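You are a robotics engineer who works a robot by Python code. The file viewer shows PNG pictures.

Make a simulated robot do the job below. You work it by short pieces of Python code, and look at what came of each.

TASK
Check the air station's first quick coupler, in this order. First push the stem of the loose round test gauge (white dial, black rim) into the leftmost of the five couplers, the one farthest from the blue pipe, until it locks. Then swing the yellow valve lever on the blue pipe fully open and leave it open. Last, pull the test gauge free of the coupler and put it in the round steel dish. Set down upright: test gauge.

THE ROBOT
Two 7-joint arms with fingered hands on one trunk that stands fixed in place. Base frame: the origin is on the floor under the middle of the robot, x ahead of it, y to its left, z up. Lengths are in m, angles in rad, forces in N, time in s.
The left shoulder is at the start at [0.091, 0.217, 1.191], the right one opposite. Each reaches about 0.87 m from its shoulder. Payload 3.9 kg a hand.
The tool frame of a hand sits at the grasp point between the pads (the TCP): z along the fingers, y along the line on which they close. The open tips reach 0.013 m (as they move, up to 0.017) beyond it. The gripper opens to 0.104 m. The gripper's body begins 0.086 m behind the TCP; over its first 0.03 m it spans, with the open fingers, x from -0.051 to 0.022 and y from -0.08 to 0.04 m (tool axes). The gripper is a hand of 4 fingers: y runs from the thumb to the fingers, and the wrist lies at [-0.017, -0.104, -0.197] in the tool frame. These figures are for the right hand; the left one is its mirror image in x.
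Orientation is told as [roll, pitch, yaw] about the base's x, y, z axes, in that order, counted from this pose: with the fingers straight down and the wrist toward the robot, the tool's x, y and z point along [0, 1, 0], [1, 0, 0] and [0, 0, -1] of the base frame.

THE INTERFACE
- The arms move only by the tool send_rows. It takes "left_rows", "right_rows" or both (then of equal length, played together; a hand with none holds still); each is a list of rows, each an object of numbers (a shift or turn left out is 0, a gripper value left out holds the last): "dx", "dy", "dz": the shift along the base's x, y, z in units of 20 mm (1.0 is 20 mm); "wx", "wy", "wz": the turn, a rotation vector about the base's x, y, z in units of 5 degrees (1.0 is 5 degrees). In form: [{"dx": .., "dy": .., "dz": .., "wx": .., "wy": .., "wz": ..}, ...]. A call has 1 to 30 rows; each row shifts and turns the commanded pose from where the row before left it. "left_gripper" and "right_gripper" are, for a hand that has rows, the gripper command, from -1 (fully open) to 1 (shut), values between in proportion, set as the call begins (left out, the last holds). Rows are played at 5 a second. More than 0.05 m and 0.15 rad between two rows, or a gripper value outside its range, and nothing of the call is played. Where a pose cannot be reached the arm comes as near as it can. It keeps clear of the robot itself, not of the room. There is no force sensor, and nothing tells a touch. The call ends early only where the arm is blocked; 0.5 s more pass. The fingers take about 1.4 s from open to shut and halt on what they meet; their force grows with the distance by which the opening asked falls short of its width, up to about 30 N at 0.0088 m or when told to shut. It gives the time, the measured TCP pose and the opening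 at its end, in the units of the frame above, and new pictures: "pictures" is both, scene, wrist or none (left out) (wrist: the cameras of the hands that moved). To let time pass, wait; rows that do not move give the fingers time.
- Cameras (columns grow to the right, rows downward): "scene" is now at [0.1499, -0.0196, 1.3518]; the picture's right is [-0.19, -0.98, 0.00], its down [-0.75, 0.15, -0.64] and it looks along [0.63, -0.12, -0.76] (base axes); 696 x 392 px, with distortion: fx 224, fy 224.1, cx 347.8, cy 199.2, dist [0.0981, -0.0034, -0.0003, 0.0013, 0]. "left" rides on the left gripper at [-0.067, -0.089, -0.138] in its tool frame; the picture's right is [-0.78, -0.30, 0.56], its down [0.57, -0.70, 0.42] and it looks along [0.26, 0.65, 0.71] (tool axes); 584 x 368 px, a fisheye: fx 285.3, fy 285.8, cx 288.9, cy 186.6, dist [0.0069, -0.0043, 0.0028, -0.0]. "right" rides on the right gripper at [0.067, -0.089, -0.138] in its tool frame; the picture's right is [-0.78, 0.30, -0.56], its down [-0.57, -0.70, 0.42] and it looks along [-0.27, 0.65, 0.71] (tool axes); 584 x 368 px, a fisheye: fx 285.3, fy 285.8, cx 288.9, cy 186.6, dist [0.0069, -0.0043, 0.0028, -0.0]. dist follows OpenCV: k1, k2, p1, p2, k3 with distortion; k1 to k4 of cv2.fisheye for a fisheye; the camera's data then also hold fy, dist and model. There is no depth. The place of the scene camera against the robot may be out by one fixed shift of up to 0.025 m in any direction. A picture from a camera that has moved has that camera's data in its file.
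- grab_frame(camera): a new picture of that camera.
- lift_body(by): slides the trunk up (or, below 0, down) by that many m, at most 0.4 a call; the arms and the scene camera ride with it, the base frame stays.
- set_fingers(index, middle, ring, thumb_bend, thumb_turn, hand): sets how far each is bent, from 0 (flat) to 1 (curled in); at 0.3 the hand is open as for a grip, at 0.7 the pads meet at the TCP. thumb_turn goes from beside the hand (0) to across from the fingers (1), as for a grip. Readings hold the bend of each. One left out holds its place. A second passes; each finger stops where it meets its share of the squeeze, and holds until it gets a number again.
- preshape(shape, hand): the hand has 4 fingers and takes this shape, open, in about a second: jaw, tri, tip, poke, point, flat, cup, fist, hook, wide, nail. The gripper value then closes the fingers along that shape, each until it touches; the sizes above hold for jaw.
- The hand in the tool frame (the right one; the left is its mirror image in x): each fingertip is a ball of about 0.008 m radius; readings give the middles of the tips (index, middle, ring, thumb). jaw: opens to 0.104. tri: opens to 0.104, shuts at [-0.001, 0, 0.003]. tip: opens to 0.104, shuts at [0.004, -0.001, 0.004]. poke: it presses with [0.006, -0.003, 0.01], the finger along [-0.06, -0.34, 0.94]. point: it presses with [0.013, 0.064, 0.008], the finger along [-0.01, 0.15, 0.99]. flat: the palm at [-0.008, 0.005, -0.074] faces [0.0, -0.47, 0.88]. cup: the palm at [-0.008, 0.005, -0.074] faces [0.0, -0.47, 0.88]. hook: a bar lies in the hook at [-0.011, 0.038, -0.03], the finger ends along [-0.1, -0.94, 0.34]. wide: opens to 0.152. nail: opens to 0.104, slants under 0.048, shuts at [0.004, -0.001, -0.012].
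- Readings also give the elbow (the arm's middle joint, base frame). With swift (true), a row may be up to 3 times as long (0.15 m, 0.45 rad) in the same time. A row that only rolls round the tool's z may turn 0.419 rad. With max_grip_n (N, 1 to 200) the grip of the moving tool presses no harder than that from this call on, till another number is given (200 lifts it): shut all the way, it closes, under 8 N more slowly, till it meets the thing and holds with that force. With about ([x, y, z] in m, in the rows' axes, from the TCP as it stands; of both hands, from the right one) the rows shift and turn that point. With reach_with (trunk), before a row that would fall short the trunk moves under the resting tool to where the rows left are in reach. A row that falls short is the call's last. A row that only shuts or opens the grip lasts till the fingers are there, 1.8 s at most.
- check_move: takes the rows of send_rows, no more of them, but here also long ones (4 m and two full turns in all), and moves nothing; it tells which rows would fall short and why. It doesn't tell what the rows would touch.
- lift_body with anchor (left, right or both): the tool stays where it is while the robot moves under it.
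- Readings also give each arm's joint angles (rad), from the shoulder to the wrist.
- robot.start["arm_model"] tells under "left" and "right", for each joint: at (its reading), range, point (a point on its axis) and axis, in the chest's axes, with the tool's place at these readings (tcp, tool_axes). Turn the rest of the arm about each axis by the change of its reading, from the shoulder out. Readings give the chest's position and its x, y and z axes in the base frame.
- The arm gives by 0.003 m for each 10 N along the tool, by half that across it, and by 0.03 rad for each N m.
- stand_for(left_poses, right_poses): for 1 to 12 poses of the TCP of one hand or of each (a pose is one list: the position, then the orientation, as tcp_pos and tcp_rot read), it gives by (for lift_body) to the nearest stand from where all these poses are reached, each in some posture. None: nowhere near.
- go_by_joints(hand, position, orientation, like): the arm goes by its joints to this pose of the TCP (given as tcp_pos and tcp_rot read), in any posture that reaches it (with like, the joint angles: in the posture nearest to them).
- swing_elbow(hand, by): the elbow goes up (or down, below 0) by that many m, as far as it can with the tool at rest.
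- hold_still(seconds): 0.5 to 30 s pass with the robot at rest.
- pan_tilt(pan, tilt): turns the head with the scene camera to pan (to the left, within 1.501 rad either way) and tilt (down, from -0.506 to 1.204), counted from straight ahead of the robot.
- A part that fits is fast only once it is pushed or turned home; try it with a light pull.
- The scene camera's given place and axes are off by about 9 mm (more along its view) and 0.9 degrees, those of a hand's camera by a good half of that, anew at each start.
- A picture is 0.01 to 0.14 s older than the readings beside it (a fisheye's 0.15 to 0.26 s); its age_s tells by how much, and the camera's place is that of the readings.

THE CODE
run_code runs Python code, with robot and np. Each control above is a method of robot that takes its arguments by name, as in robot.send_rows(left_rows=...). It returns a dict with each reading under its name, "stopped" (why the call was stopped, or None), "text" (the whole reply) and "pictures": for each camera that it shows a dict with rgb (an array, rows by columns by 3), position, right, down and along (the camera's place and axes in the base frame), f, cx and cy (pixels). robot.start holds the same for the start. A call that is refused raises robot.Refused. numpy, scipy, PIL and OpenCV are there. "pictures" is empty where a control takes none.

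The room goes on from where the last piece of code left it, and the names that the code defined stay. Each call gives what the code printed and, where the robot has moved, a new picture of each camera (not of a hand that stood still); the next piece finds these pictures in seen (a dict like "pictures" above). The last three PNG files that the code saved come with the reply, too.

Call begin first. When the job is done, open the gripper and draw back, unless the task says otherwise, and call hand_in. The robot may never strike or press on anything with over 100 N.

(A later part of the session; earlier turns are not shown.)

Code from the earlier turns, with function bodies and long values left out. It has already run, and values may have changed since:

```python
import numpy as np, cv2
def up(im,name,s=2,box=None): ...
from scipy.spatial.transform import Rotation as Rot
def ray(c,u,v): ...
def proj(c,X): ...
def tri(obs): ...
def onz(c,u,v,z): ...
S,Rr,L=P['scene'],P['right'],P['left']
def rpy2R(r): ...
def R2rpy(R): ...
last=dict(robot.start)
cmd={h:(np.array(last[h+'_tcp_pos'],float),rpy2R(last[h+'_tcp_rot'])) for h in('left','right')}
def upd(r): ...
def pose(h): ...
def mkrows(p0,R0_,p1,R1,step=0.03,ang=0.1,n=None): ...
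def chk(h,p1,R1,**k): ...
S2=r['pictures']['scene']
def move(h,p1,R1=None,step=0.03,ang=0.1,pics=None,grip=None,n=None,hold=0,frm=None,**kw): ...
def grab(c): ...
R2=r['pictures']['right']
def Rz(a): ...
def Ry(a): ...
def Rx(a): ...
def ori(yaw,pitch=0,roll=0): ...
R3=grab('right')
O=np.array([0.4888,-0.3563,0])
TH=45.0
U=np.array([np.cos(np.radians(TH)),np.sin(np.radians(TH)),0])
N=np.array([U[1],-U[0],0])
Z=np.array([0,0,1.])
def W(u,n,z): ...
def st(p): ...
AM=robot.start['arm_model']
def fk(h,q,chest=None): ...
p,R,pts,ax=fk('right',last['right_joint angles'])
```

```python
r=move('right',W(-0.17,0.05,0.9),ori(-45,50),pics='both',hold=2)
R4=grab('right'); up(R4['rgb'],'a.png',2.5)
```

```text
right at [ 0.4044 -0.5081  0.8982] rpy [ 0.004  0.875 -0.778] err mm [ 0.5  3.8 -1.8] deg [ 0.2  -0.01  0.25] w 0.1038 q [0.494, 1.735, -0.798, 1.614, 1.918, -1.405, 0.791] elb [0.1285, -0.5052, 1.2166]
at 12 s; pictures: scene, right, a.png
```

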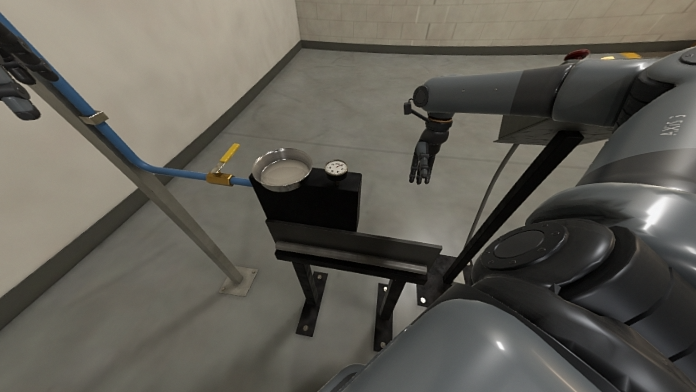

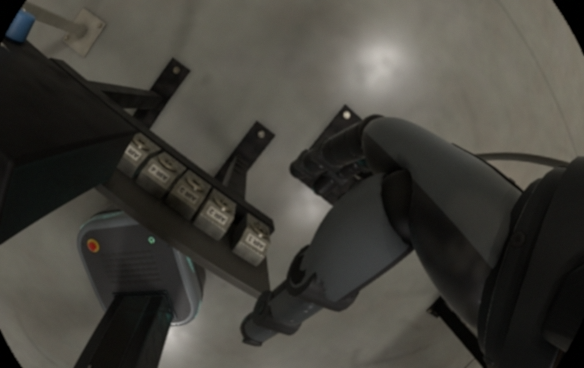

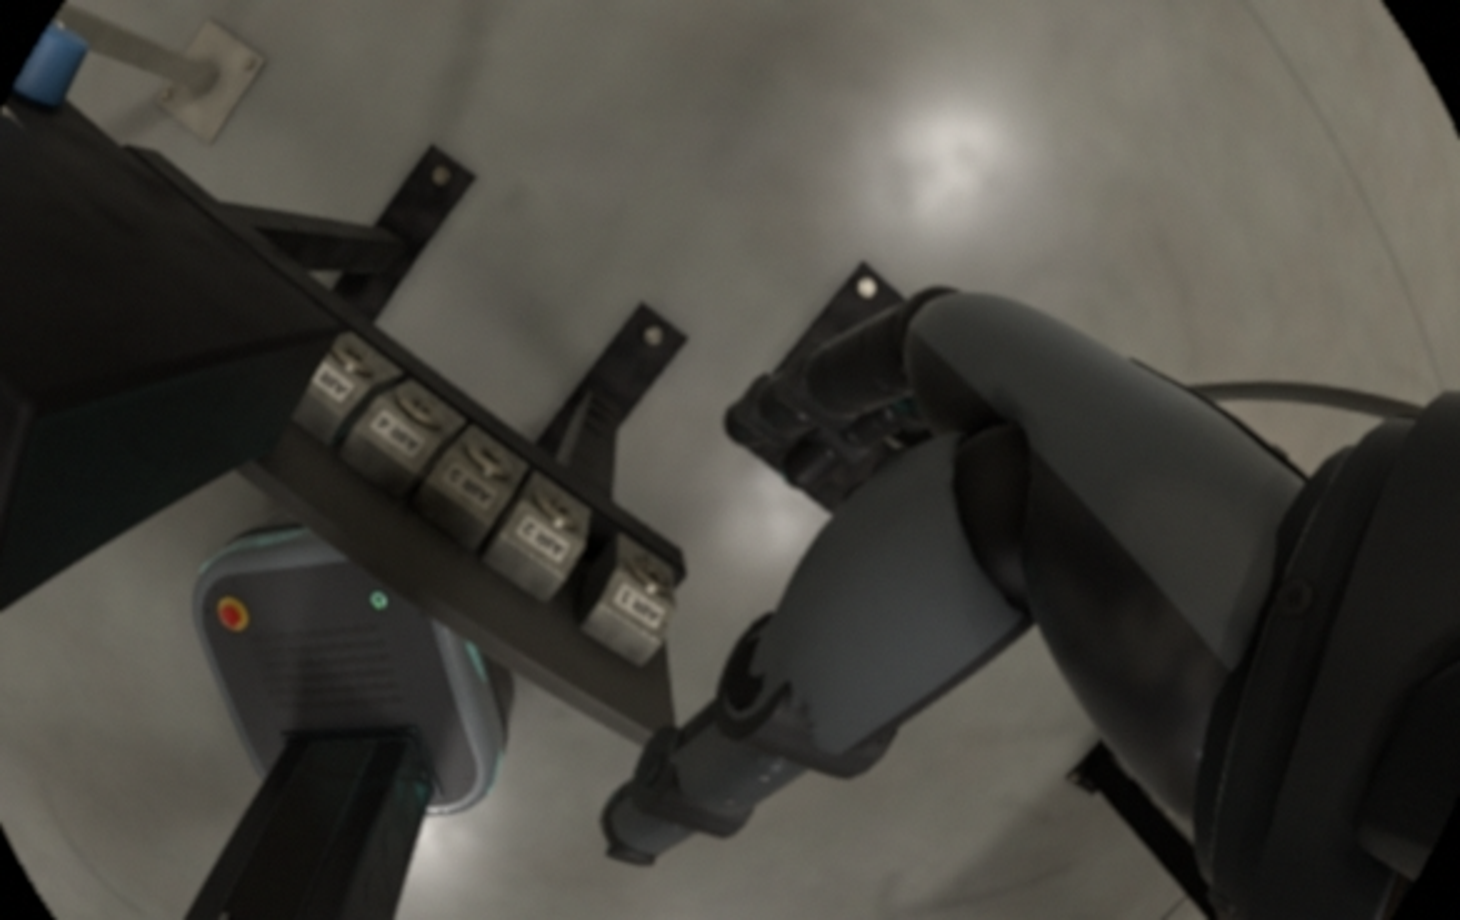

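```python
up(R4['rgb'],'b.png',7,(110,120,290,280))
def T(obs):
    X,e=tri(obs); return X,st(X),e
print('label1',T([(R4,641/2.5,607/2.5),(R3,110+793/7,165+655/7)]))
print('label2',T([(R4,543/2.5,538/2.5),(R3,110+598/7,165+525/7)]))
print('label4',T([(R4,398/2.5,435/2.5),(R3,110+308/7,165+322/7)]))
print('box c',T([(R4,33/2.5,405/2.5),(R3,260/2.5,460/2.5),(Rr,456/3,737/3),(R2,138/2.5,567/2.5)]))
print('box bottom',T([(R4,340/2.5,327/2.5),(R3,353/2.5,452/2.5),(R2,180/2.5,640/2.5)]))
print('bolt',T([(R4,653/2.5,335/2.5),(R3,549/2.5,470/2.5),(R2,292/2.5,828/2.5),(Rr,443/3,1004/3)]))
print('bolt',T([(R4,440/2.5,175/2.5),(R3,365/2.5,335/2.5),(R2,239/2.5,603/2.5)]))
print('bolt',T([(R4,867/2.5,288/2.5),(R3,638/2.5,547/2.5),(R2,468/2.5,902/2.5),(Rr,646/3,1081/3)]))
print(chk('right',W(-0.17,0.1,0.82),ori(-45,68)))
```

```text
label1 (array([ 0.2978, -0.4758,  0.6728]), array([-0.2195, -0.0506,  0.6728]), [0.0004, 0.0004])
label2 (array([ 0.3466, -0.4264,  0.666 ]), array([-0.1501, -0.051 ,  0.666 ]), [0.0008, 0.0008])
label4 (array([ 0.4215, -0.3573,  0.678 ]), array([-0.0483, -0.0469,  0.678 ]), [0.0008, 0.0008])
box c (array([ 0.4879, -0.3575,  0.929 ]), array([-0.0015,  0.0002,  0.929 ]), [0.0013, 0.0011, 0.0027, 0.0039])
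box bottom (array([ 0.4865, -0.3618,  0.7464]), array([-0.0055,  0.0023,  0.7464]), [0.0018, 0.0046, 0.0034])
bolt (array([ 0.3983, -0.5213,  0.0166]), array([-0.1807,  0.0526,  0.0166]), [0.0016, 0.0034, 0.0061, 0.0024])
bolt (array([ 0.6646, -0.2587,  0.0946]), array([0.1933, 0.0553, 0.0946]), [0.0016, 0.0043, 0.0037])
bolt (array([ 0.4283, -0.5535,  0.8922]), array([-0.1822,  0.0966,  0.8922]), [0.0505, 0.0335, 0.0584, 0.0483])
right hand would fall short: row 10 (row 10: the arm is stretched; short by 0.006 m and 0.017 rad; the last pose is in reach with the trunk moved by -0.05 m; with reach_with the robot looks for a place from which the rows are in reach)
right fingertips at the last pose, as now bent (base frame): [[0.461, -0.554, 0.765], [0.444, -0.57, 0.764], [0.43, -0.59, 0.766], [0.423, -0.532, 0.876]]
at 12 s; pictures: scene, b.png
```

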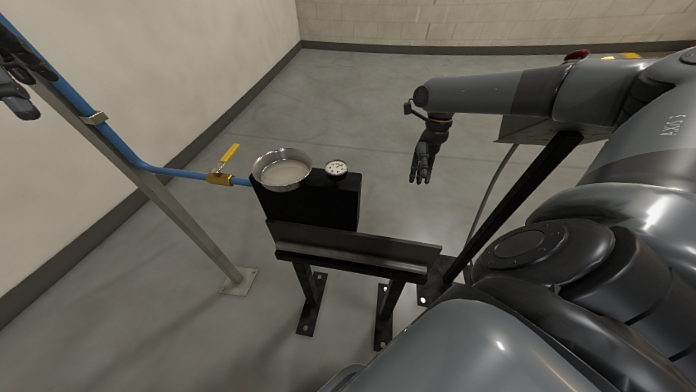

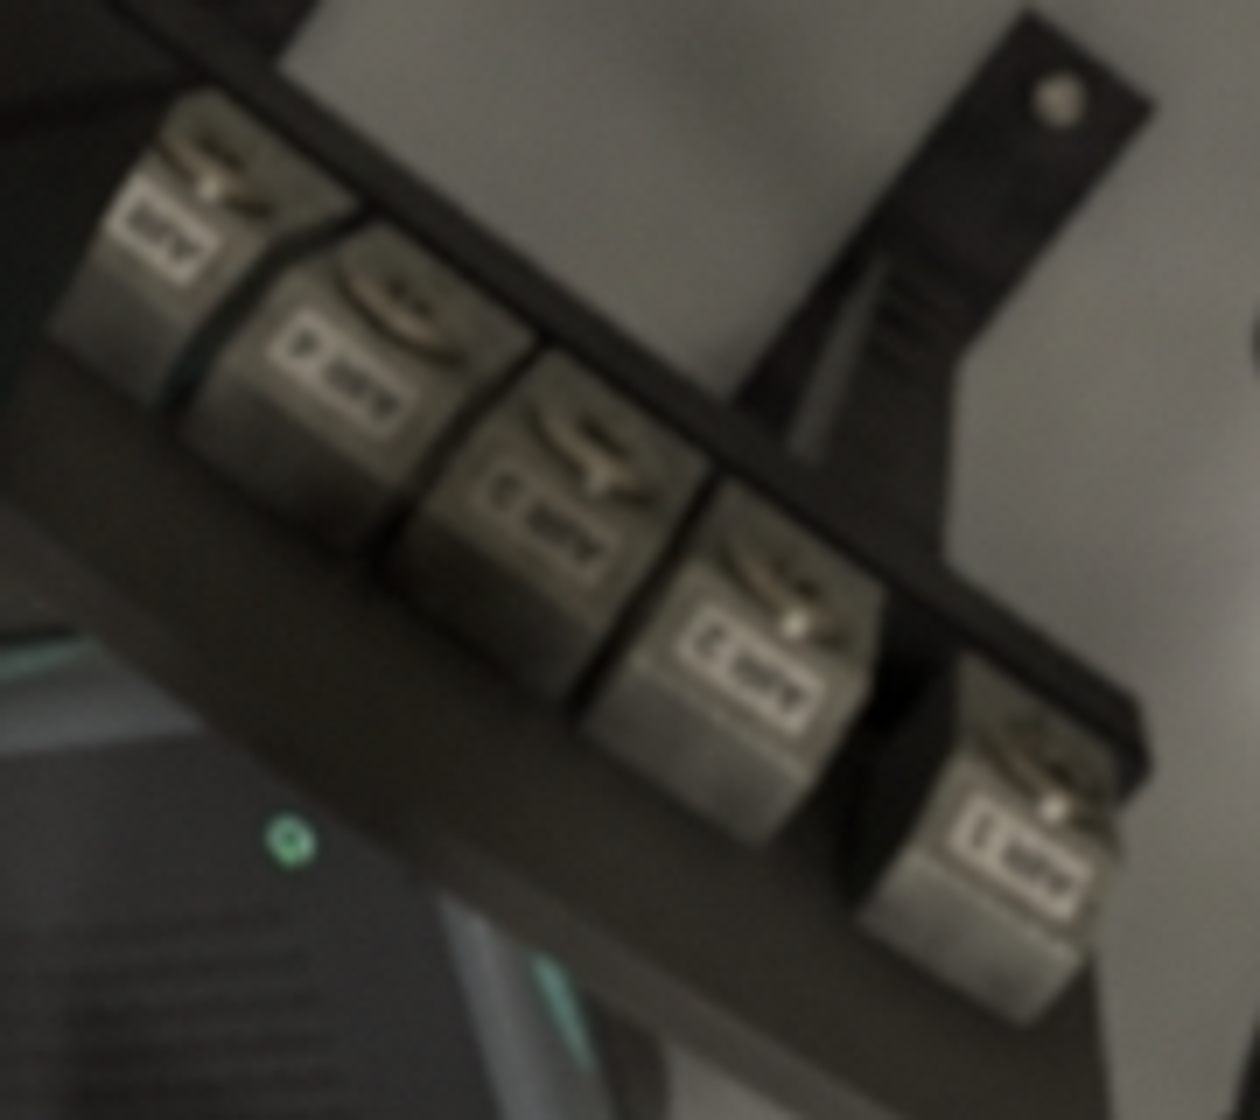

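```python
r=move('right',W(-0.12,0.03,0.98),ori(-45,30))
r=upd(robot.lift_body(by=-0.2,anchor='right')); print(r['text'])
cmd['left']=pose('left')
S3=grab('scene'); up(S3['rgb'],'a.png',2)
```

```text
right at [ 0.4253 -0.4614  0.9782] rpy [ 0.     0.526 -0.785] err mm [ 0.1  1.  -1.8] deg [0.1  0.1  0.02] w 0.1038 q [0.51, 2.072, -0.714, 2.068, 1.815, -1.162, 1.112] elb [0.0835, -0.4846, 1.3037]
time: 17.1
left_tcp_pos: [0.6199, 0.0924, 0.9997]
left_tcp_rot: [-0.001, 0.0, -0.001]
left_width: 0.1038
left_shape: jaw
left_bend: [0.3, 0.3, 0.3, 0.3, 0.98]
left_fingertips: [[-0.0116, 0.0587, 0.0031], [0.0108, 0.0599, 0.0036], [0.0351, 0.0593, 0.0003], [0.0, -0.0604, 0.002]]
left_joint angles: [1.543, 0.942, -0.808, 1.433, -1.95, 1.628, -2.41]
left_elbow: [0.3333, 0.3616, 1.0507]
right_tcp_pos: [0.4249, -0.4615, 0.9792]
right_tcp_rot: [-0.001, 0.524, -0.787]
right_width: 0.1038
right_shape: jaw
right_bend: [0.3, 0.3, 0.3, 0.3, 0.98]
right_fingertips: [[0.0128, 0.0589, 0.0022], [-0.0107, 0.0596, 0.0039], [-0.0349, 0.0604, -0.0006], [-0.0007, -0.06, 0.001]]
right_joint angles: [0.763, 2.032, -0.428, 1.826, 1.972, -1.738, 1.038]
right_elbow: [0.0797, -0.4844, 1.1043]
trunk travel left (down, up): [-0.425, 0.515]
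chest position: [0.0, -0.0001, 0.9724]
chest axes: [[1.0, 0.0, -0.0003], [0.0, 1.0, 0.0002], [0.0003, -0.0002, 1.0]]
head pan, tilt: [-0.599, 0.852]
at 17 s; pictures: scene, right, left, a.png
```

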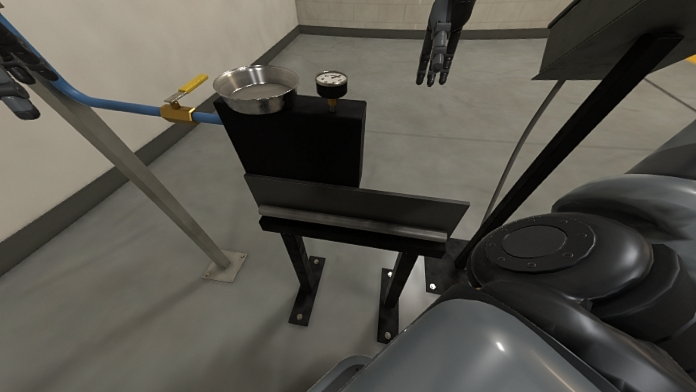

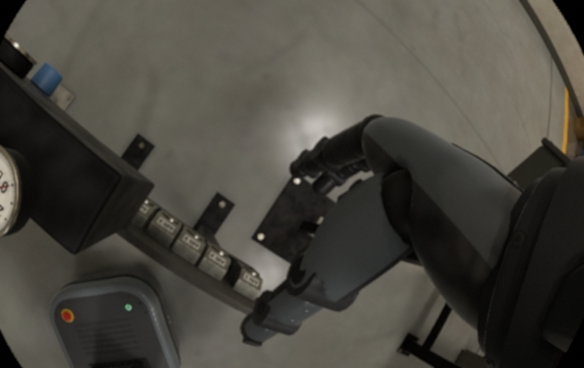

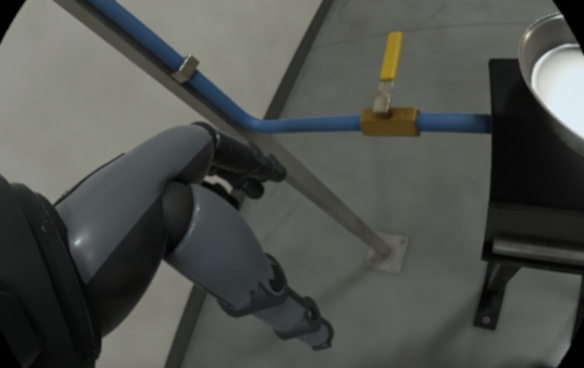

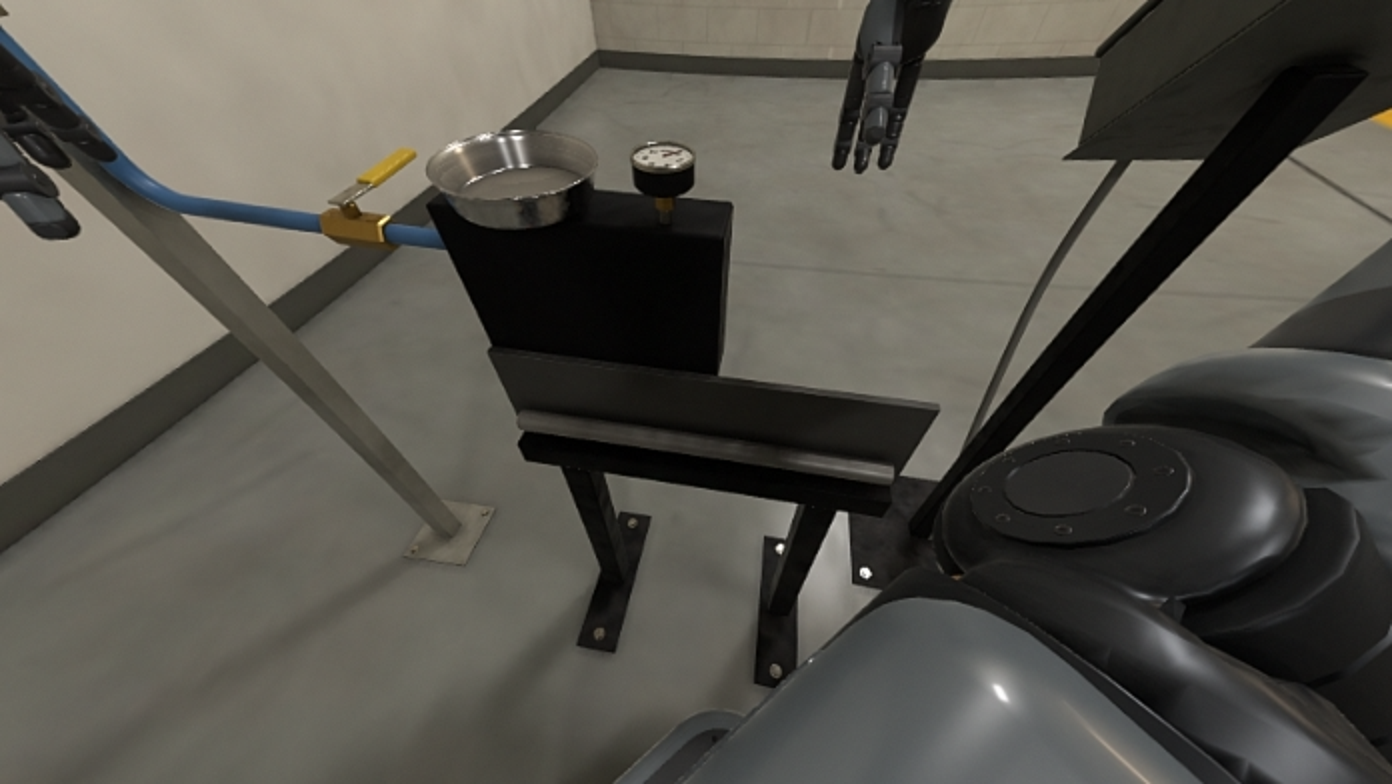

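```python
up(S3['rgb'],'a.png',10,(300,55,380,130))
L2=seen['left']
print('console bl',T([(S3,1063/2,158/2),(S2,497,142)]))
print('console tl',T([(S3,1096/2,55/2),(S2,503,104)]))
print('rail corner',T([(S3,939/2,405/2),(S2,442.5,247)]))
print('gauge',T([(S3,663/2,157/2),(S2,336,167.5)]))
print('lever tip',T([(L2,394.5,33),(L,284+433/3,60+181/3),(Rr,495/3,164/3),(R2,270/2.5,89/2.5)]))
r=upd(robot.pan_tilt(pan=-0.9,tilt=0.3)); S4=r['pictures']['scene']; up(S4['rgb'],'b.png',2)
print(chk('left',W(0.13,-0.24,0.95),ori(-45,-30)))
print(chk('left',W(0.18,-0.2,0.95),ori(-75,-30)))
print(chk('left',W(0.18,-0.2,0.95),ori(-90,-30)))
```

```text
console bl (array([ 0.4193, -0.8821,  0.8652]), array([-0.4209,  0.3226,  0.8652]), [0.0057, 0.0057])
console tl (array([ 0.4799, -0.9372,  0.9578]), array([-0.4171,  0.4045,  0.9578]), [0.0008, 0.0008])
rail corner (array([ 0.2586, -0.4775,  0.7561]), array([-0.2485, -0.0771,  0.7561]), [0.0012, 0.0012])
gauge (array([ 0.4987, -0.2716,  0.9918]), array([ 0.0669, -0.0529,  0.9918]), [0.0003, 0.0003])
lever tip (array([ 0.8541, -0.1214,  0.9034]), array([0.4244, 0.0922, 0.9034]), [0.0015, 0.0029, 0.0022, 0.0021])
every row is in reach
left fingertips at the last pose, as now bent (base frame): [[0.439, -0.141, 0.978], [0.456, -0.125, 0.977], [0.471, -0.107, 0.981], [0.373, -0.059, 0.92]]
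left hand would fall short: row 8, 9, 10 (row 8: joint 7 at its end (1 is at the shoulder); short by 0.011 m and 0.07 rad; another posture of the arm reaches the last pose; with reach_with the robot looks for a place from which the rows are in reach)
left fingertips at the last pose, as now bent (base frame): [[0.476, -0.142, 0.978], [0.499, -0.137, 0.977], [0.521, -0.129, 0.981], [0.461, -0.038, 0.92]]
left hand would fall short: row 6, 7, 8, 9, 10 (row 6: joint 7 at its end (1 is at the shoulder); short by 0.008 m and 0.052 rad; another posture of the arm reaches the last pose; with reach_with the robot looks for a place from which the rows are in reach)
left fingertips at the last pose, as now bent (base frame): [[0.462, -0.141, 0.978], [0.485, -0.142, 0.977], [0.509, -0.14, 0.981], [0.474, -0.036, 0.92]]
at 18 s; pictures: scene, a.png, b.png
```

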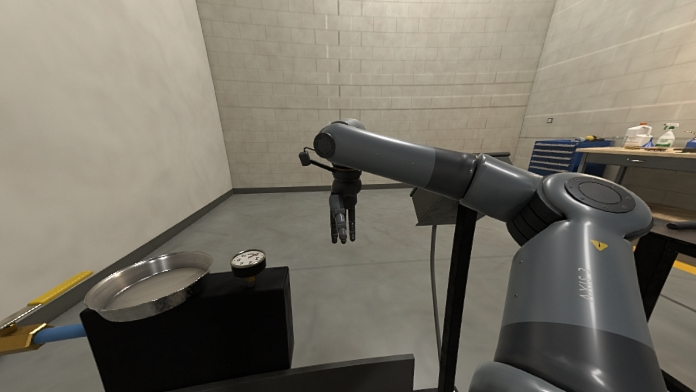

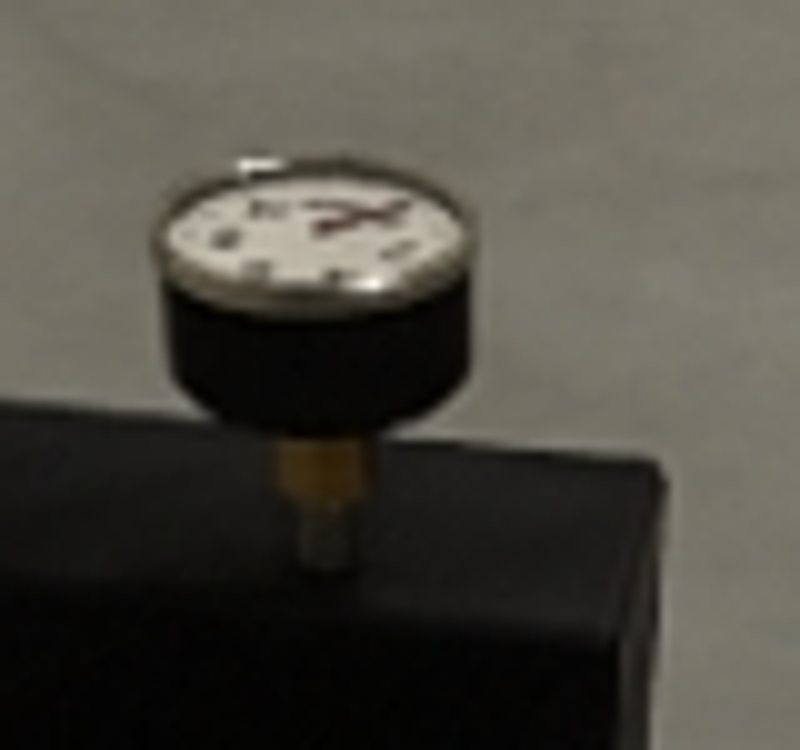

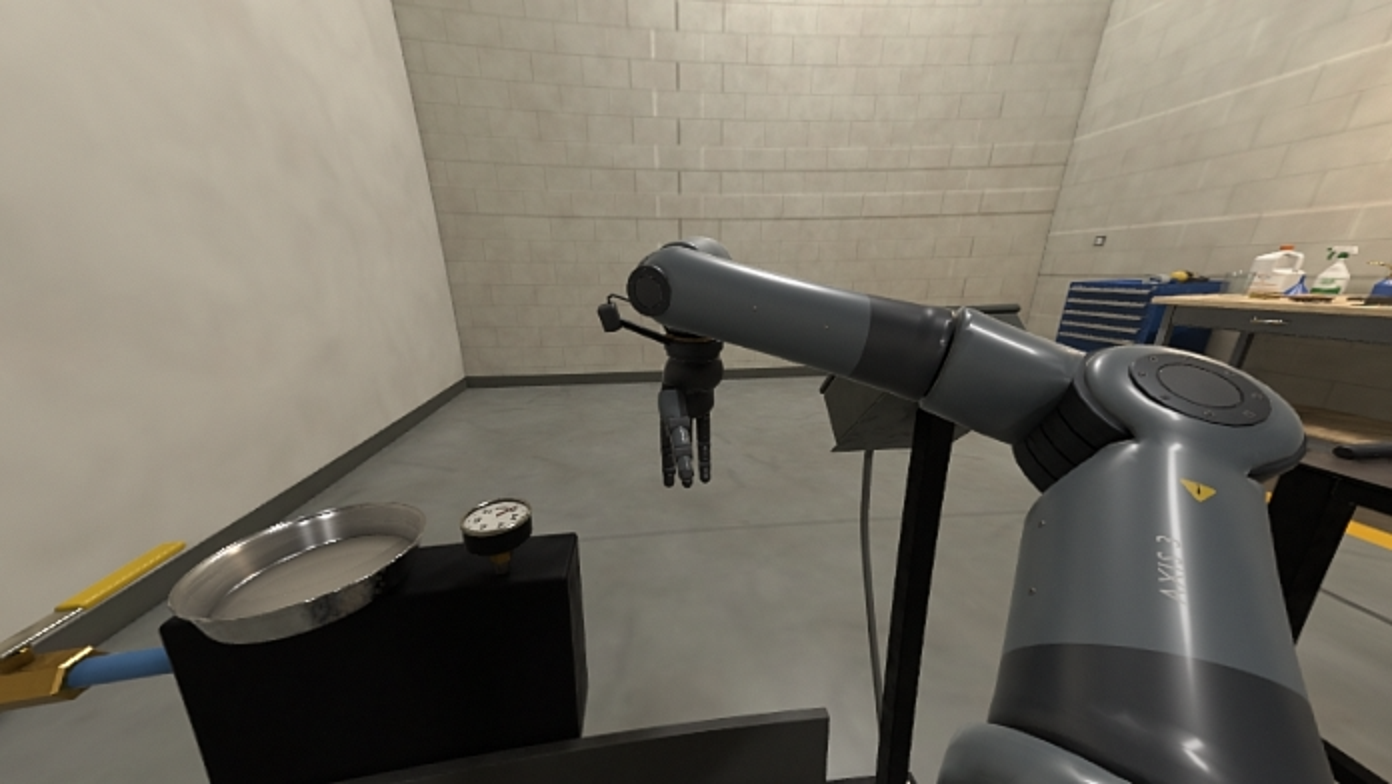

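```python
r=move('left',W(0.14,-0.24,0.96),ori(-45,-30),hold=2)
L3=grab('left'); up(L3['rgb'],'a.png',2.5); print(st(L3['position']))
u_,v_=proj(L3,W(0.062,-0.053,0.96)); up(L3['rgb'],'b.png',9,(int(u_)-50,int(v_)-50,int(u_)+50,int(v_)+50)); print(int(u_)-50,int(v_)-50)
r=upd(robot.pan_tilt(pan=-0.7,tilt=0.55))
```

```text
left at [ 0.4168 -0.0875  0.9592] rpy [ 0.006 -0.518 -0.785] err mm [-1.3  0.1 -0.8] deg [0.44 0.02 0.19] w 0.1038 q [1.299, 0.967, -0.705, 2.295, -2.14, 1.127, -2.246] elb [0.3242, 0.3893, 0.9953]
[ 0.0702 -0.3852  1.034 ]
290 63
at 22 s; pictures: scene, left, a.png, b.png
```

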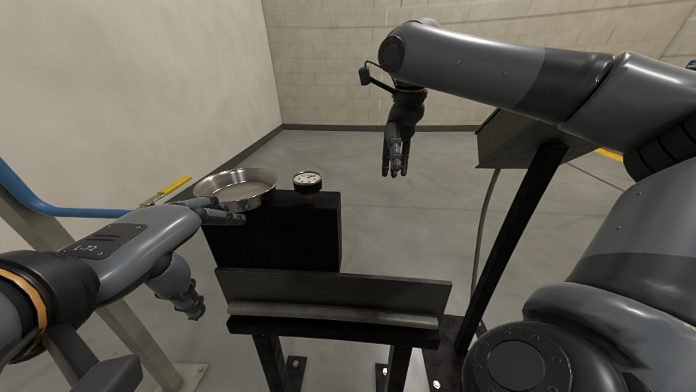

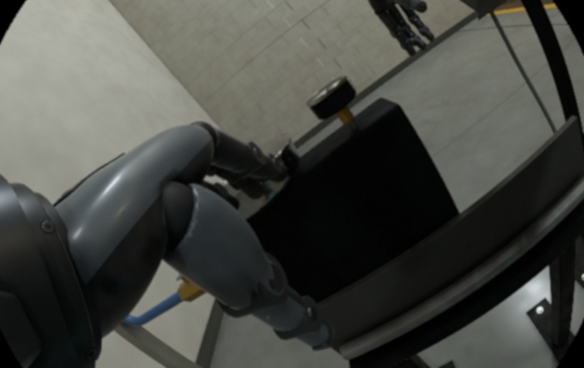

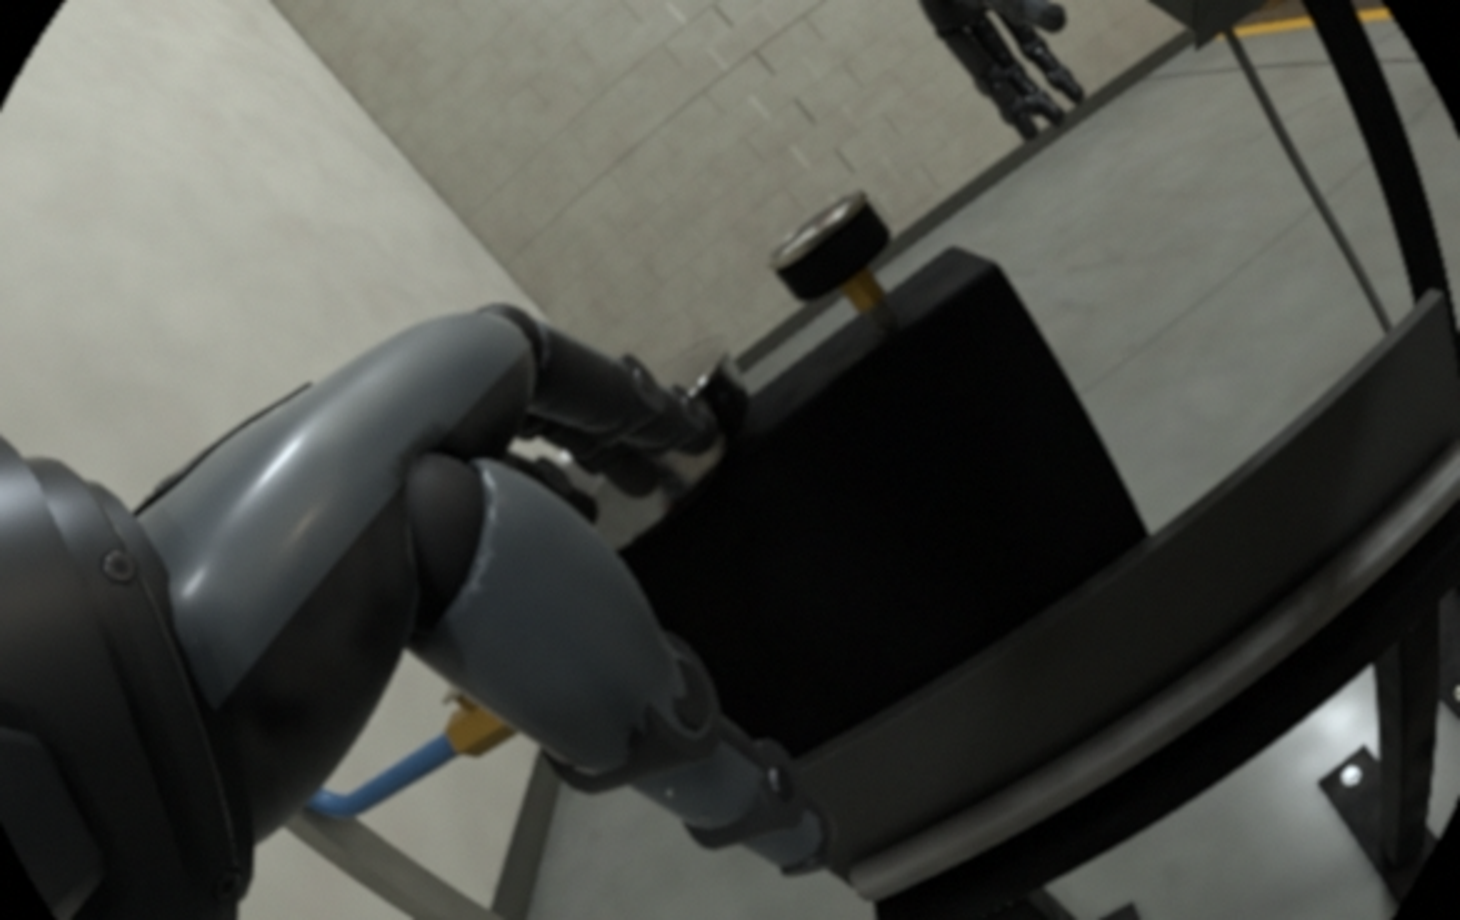

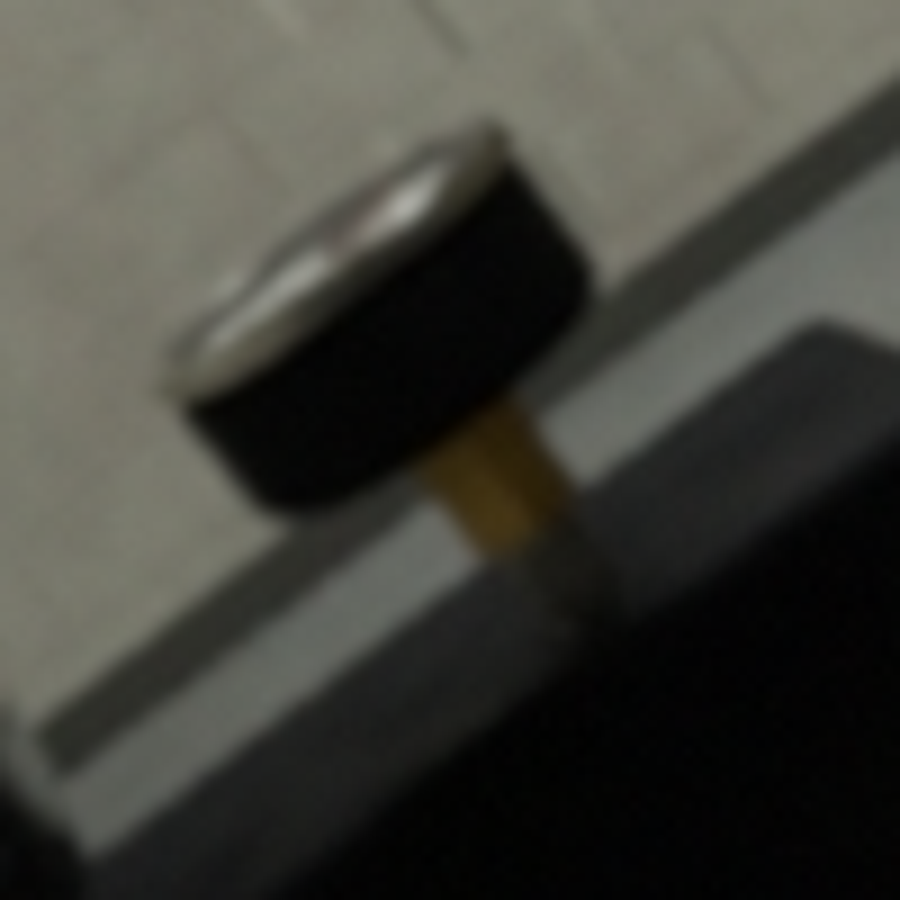

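```python
from scipy.optimize import least_squares
def rect(c,X,half=0.05,px=800,upv=Z,gain=1.0,gamma=1.0,img=None):
    X=np.array(X,float); a=X-c['position']; D=np.linalg.norm(a); a=a/D
    r=np.cross(a,upv); r/=np.linalg.norm(r); d=np.cross(a,r)
    g=(np.arange(px)-(px-1)/2)/px*2*half
    G=X+g[None,:,None]*r+g[:,None,None]*d
    m=proj(c,G.reshape(-1,3)).reshape(px,px,2).astype(np.float32)
    im=cv2.remap((c['rgb'] if img is None else img).astype(np.float32),m[...,0],m[...,1],cv2.INTER_CUBIC)
    im=np.clip(255*(np.clip(im,0,255)/255*gain)**gamma,0,255).astype(np.uint8)
    def topix(P_):
        P_=np.atleast_2d(P_)-c['position']; s=D/(P_@a)
        return np.stack([(P_@r)*s,(P_@d)*s],1)/(2*half)*px+(px-1)/2
    def toimg(x,y): return proj(c,X+((x-(px-1)/2)*r+(y-(px-1)/2)*d)/px*2*half)
    return im,topix,toimg
lo=np.array(AM['right']['range'])[:,0]; hi=np.array(AM['right']['range'])[:,1]
def ik(h,p,R,cz,q0,wq=0.002):
    def f(q):
        pp,RR,_,_=fk(h,q,[0,0,cz])
        return np.r_[(pp-p),0.2*Rot.from_matrix(RR@R.T).as_rotvec(),wq*((q-(lo+hi)/2)/((hi-lo)/2))**5]
    s=least_squares(f,np.clip(q0,lo+1e-3,hi-1e-3),bounds=(lo,hi),max_nfev=60)
    e=np.linalg.norm(s.fun[:6]); return s.x,e,np.min(np.minimum(s.x-lo,hi-s.x))
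def Rstem(a,sdir,ydir):
    a=np.radians(a); s=np.array([np.sin(a),0,np.cos(a)]); y=np.array([0,1.,0])
    A=np.stack([s,y,np.cross(s,y)],1); B=np.stack([sdir,ydir,np.cross(sdir,ydir)],1)
    return B@A.T
def Rins(a,phi): return Rstem(a,-N,np.cos(np.radians(phi))*U+np.sin(np.radians(phi))*Z)
import time; t0=time.time()
q0=np.array(last['right_joint angles'])
for a in (30,45,-30,-45):
  for phi in ((0,-30,-60,-90) if a>0 else (180,210,240,270)):
    out=[]
    for cz in (0.75,0.85,0.95):
        qq=q0.copy(); qq[6]=0 if a>0 else 2
        q,e,m=ik('right',W(-0.22,0.03,0.645),Rins(a,phi),cz,qq)
        out.append(f'{cz}: e{e*1000:.0f} m{m:.2f} q6 {q[5]:.2f} q4 {q[3]:.2f}')
    print(a,phi,' | '.join(out))
print(time.time()-t0)
```

```text
30 0 0.75: e17 m0.00 q6 -2.01 q4 1.01 | 0.85: e5 m0.00 q6 -2.01 q4 0.80 | 0.95: e10 m0.00 q6 -2.01 q4 0.51
30 -30 0.75: e0 m0.00 q6 -2.01 q4 1.00 | 0.85: e0 m0.09 q6 -1.92 q4 0.99 | 0.95: e0 m0.14 q6 -1.87 q4 0.77
30 -60 0.75: e0 m0.00 q6 -2.01 q4 1.09 | 0.85: e0 m0.12 q6 -1.89 q4 1.07 | 0.95: e0 m0.21 q6 -1.80 q4 0.88
30 -90 0.75: e9 m0.00 q6 -2.01 q4 1.14 | 0.85: e0 m0.04 q6 -1.97 q4 1.03 | 0.95: e0 m0.11 q6 -1.89 q4 0.75
45 0 0.75: e0 m0.04 q6 -1.97 q4 1.12 | 0.85: e0 m0.14 q6 -1.86 q4 1.11 | 0.95: e0 m0.20 q6 -1.80 q4 0.95
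45 -30 0.75: e0 m0.11 q6 -1.89 q4 1.28 | 0.85: e0 m0.28 q6 -1.73 q4 1.28 | 0.95: e0 m0.36 q6 -1.64 q4 1.17
45 -60 0.75: e0 m0.04 q6 -1.97 q4 1.33 | 0.85: e0 m0.22 q6 -1.78 q4 1.32 | 0.95: e0 m0.36 q6 -1.65 q4 1.20
45 -90 0.75: e0 m0.00 q6 -2.01 q4 1.28 | 0.85: e0 m0.10 q6 -1.91 q4 1.23 | 0.95: e0 m0.20 q6 -1.80 q4 1.01
-30 180 0.75: e42 m0.00 q6 -2.01 q4 1.30 | 0.85: e8 m0.00 q6 -2.01 q4 1.19 | 0.95: e0 m0.01 q6 -2.00 q4 0.95
-30 210 0.75: e7 m0.00 q6 -2.01 q4 1.06 | 0.85: e0 m0.04 q6 -1.97 q4 1.24 | 0.95: e0 m0.18 q6 -1.83 q4 1.09
-30 240 0.75: e0 m0.00 q6 -2.01 q4 1.15 | 0.85: e0 m0.12 q6 -1.88 q4 1.18 | 0.95: e0 m0.24 q6 -1.77 q4 1.03
-30 270 0.75: e1 m0.00 q6 -2.01 q4 1.01 | 0.85: e0 m0.06 q6 -1.94 q4 0.99 | 0.95: e0 m0.10 q6 -1.91 q4 0.74
-45 180 0.75: e6 m0.00 q6 -2.01 q4 1.31 | 0.85: e0 m0.01 q6 -2.00 q4 1.45 | 0.95: e0 m0.16 q6 -1.84 q4 1.33
-45 210 0.75: e0 m0.07 q6 -1.93 q4 1.31 | 0.85: e0 m0.14 q6 -1.86 q4 1.50 | 0.95: e0 m0.34 q6 -1.66 q4 1.41
-45 240 0.75: e0 m0.11 q6 -1.90 q4 1.30 | 0.85: e0 m0.30 q6 -1.71 q4 1.39 | 0.95: e0 m0.39 q6 -1.62 q4 1.28
-45 270 0.75: e0 m0.08 q6 -1.87 q4 1.20 | 0.85: e0 m0.16 q6 -1.84 q4 1.15 | 0.95: e0 m0.23 q6 -1.78 q4 0.98
4.845058441162109
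at 22 s; pictures: none, as the robot has not moved
```

```python
BOX={'box':([0,-0.072,0.74],[0.31,0.0,0.93]),'rail':([-0.255,-0.09,0.58],[0.31,-0.07,0.76]),'coup':([-0.25,-0.08,0.58],[0.31,-0.02,0.69]),
 'desk':([-0.72,0.12,0.86],[-0.41,0.42,1.1]),'dpost':([-0.56,0.17,0],[-0.49,0.24,1.0]),'dish':([0.13,-0.125,0.93],[0.28,0.025,0.968]),
 'pipe':([0.3,-0.055,0.86],[0.7,-0.015,0.91]),'post':([0.65,-0.08,0],[0.72,-0.01,2.0]),'knobs':([0.15,0,0.75],[0.29,0.04,0.92])}
def bd(p,b):
    return np.linalg.norm(np.maximum(np.maximum(np.array(b[0])-p,p-np.array(b[1])),0))
def clear(h,q,cz=None):
    p,R,pts,_=fk(h,q,None if cz is None else [0,0,cz]); m=1 if h=='right' else -1
    Sp=[]
    for t in np.linspace(0,1,6):
        Sp.append(('upper',pts[1]+t*(pts[3]-pts[1]),0.065)); Sp.append(('fore',pts[3]+t*(pts[5]-pts[3]),0.06-0.015*t))
    for t in np.linspace(0,1,4): Sp.append(('hand',pts[5]+t*(p+R@[-0.015*m,-0.01,-0.08]-pts[5]),0.045))
    Sp.append(('cam',p+R@[0.067*m,-0.089,-0.138],0.03))
    o={}
    for nme,c,rad in Sp:
        for k,b in BOX.items():
            d=bd(st(c),b)-rad
            if nme not in o or d<o[nme][0]: o[nme]=(round(float(d),3),k)
    return o
print(clear('right',last['right_joint angles']))
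r=move('left',W(0.3,-0.3,1.05),ori(-20,0))
RI=Rins(30,-60)
print(chk('right',W(-0.2,0.08,0.8),RI))
r=move('right',W(-0.2,0.08,0.8),RI,hold=2); print(clear('right',last['right_joint angles']))
R5=grab('right'); up(R5['rgb'],'a.png',2.5)
```

```text
{'upper': (0.256, 'desk'), 'fore': (0.207, 'desk'), 'hand': (0.147, 'box'), 'cam': (0.19, 'box')}
left at [0.486  0.0682 1.0503] rpy [-0.002  0.001 -0.353] err mm [-2.8  0.2  0.3] deg [-0.09  0.09 -0.23] w 0.1038 q [1.553, 1.105, -0.675, 1.758, -1.637, 1.677, -2.492] elb [0.3048, 0.3967, 1.0702]
right hand would fall short: row 10 (row 10: joint 6 at its end (1 is at the shoulder); short by 0.014 m and 0.087 rad; no clear posture reaches the last pose from here; it does with the tool turned by [-0.087, -0.471, -0.227] rad about the base axes; with reach_with the robot looks for a place from which the rows are in reach)
right fingertips at the last pose, as now bent (base frame): [[0.424, -0.522, 0.753], [0.42, -0.541, 0.742], [0.419, -0.564, 0.733], [0.382, -0.575, 0.851]]
right at [ 0.4033 -0.5496  0.8043] rpy [0.976 1.05  0.697] err mm [-0.6  4.7  4.3] deg [-1.61 -1.26 -1.53] w 0.1038 q [1.524, 1.155, -2.363, 0.555, 2.724, -2.005, -0.466] elb [0.2955, -0.422, 1.0257]
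{'upper': (0.142, 'box'), 'fore': (0.142, 'box'), 'hand': (0.177, 'coup'), 'cam': (0.178, 'box')}
at 27 s; pictures: scene, right, left, a.png
```

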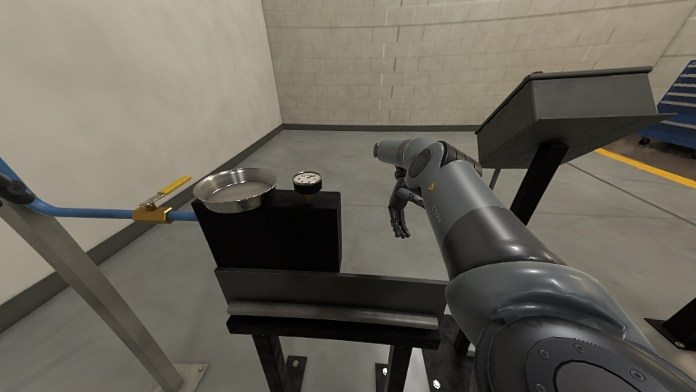

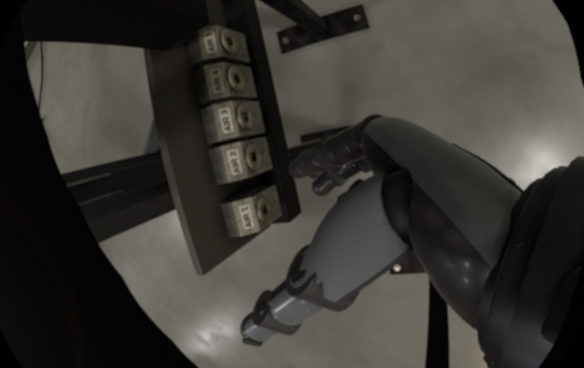

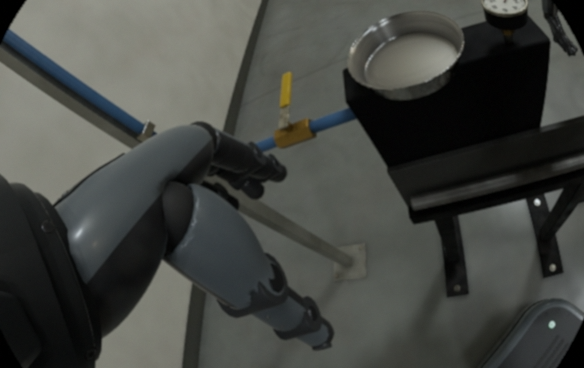

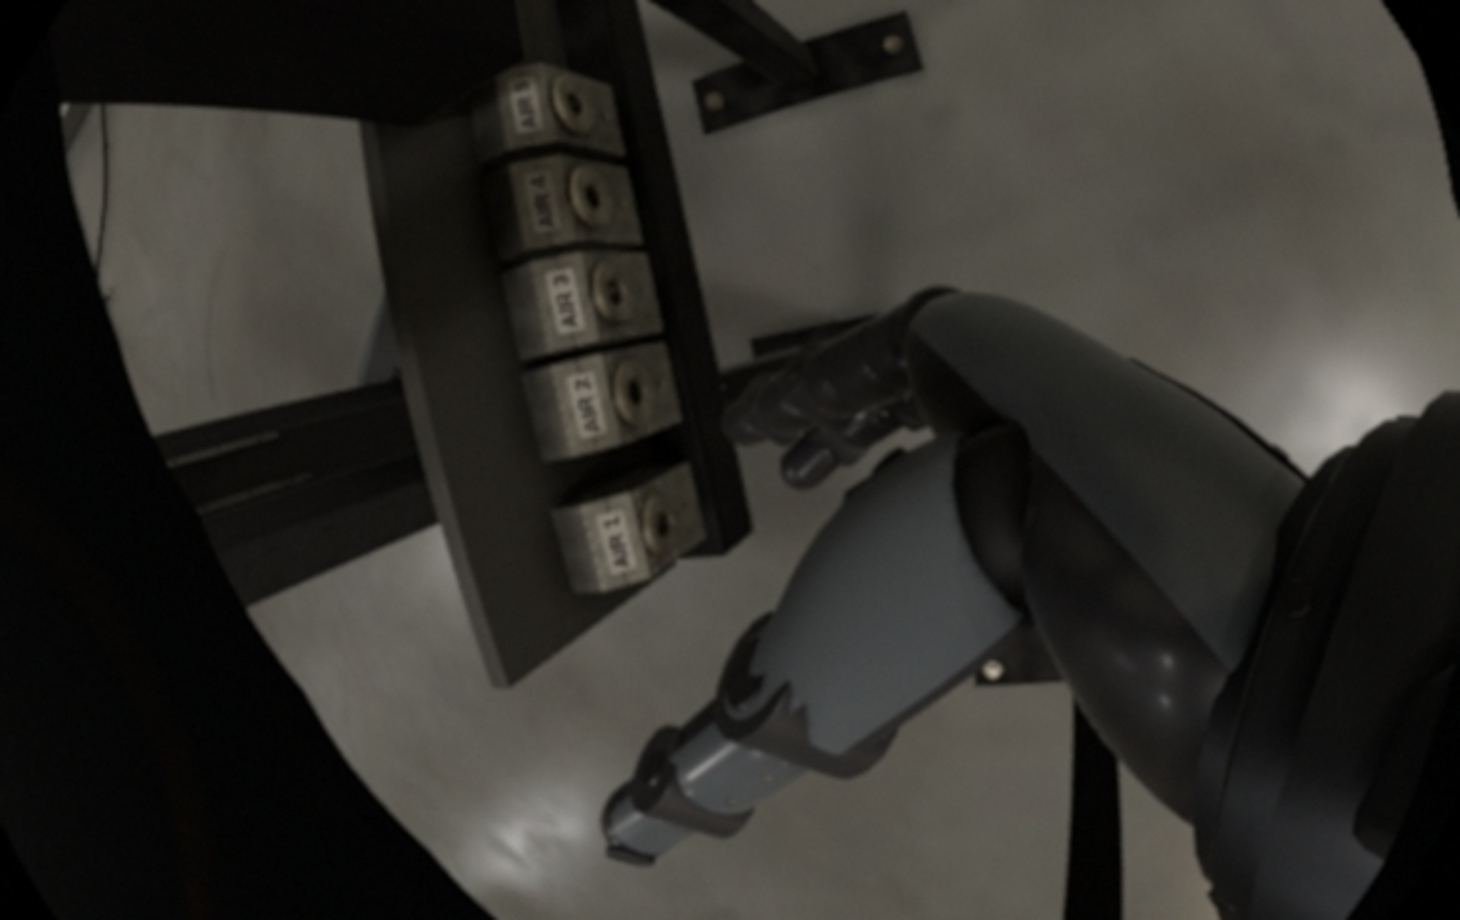

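```python
def go(h,p,R=None,**k):
    R=cmd[h][1] if R is None else R
    t=chk(h,p,R)
    if not t.startswith('every row'):
        print('NOT MOVED:',t); return None
    r=move(h,p,R,**k); print('  clear',clear(h,last[h+'_joint angles'])); return r
cmd['right']=pose('right')
print('hole1',T([(R5,661/2.5,523/2.5),(R4,110+1045/7,120+765/7)]))
r=go('right',W(-0.22,0.04,0.69),RI,hold=2)
R6=grab('right'); up(R6['rgb'],'a.png',2.5)
```

```text
hole1 (array([ 0.3111, -0.4833,  0.6557]), array([-0.2154, -0.0359,  0.6557]), [0.0003, 0.0003])
right at [ 0.3611 -0.5406  0.6908] rpy [1.05  1.047 0.794] err mm [-0.4 -0.5  0.8] deg [0.06 0.05 0.35] w 0.1038 q [1.318, 1.257, -2.122, 0.813, 2.569, -1.785, -0.438] elb [0.2693, -0.4526, 0.9881]
  clear {'upper': (0.161, 'rail'), 'fore': (0.136, 'rail'), 'hand': (0.092, 'coup'), 'cam': (0.169, 'box')}
at 29 s; pictures: scene, right, a.png
```

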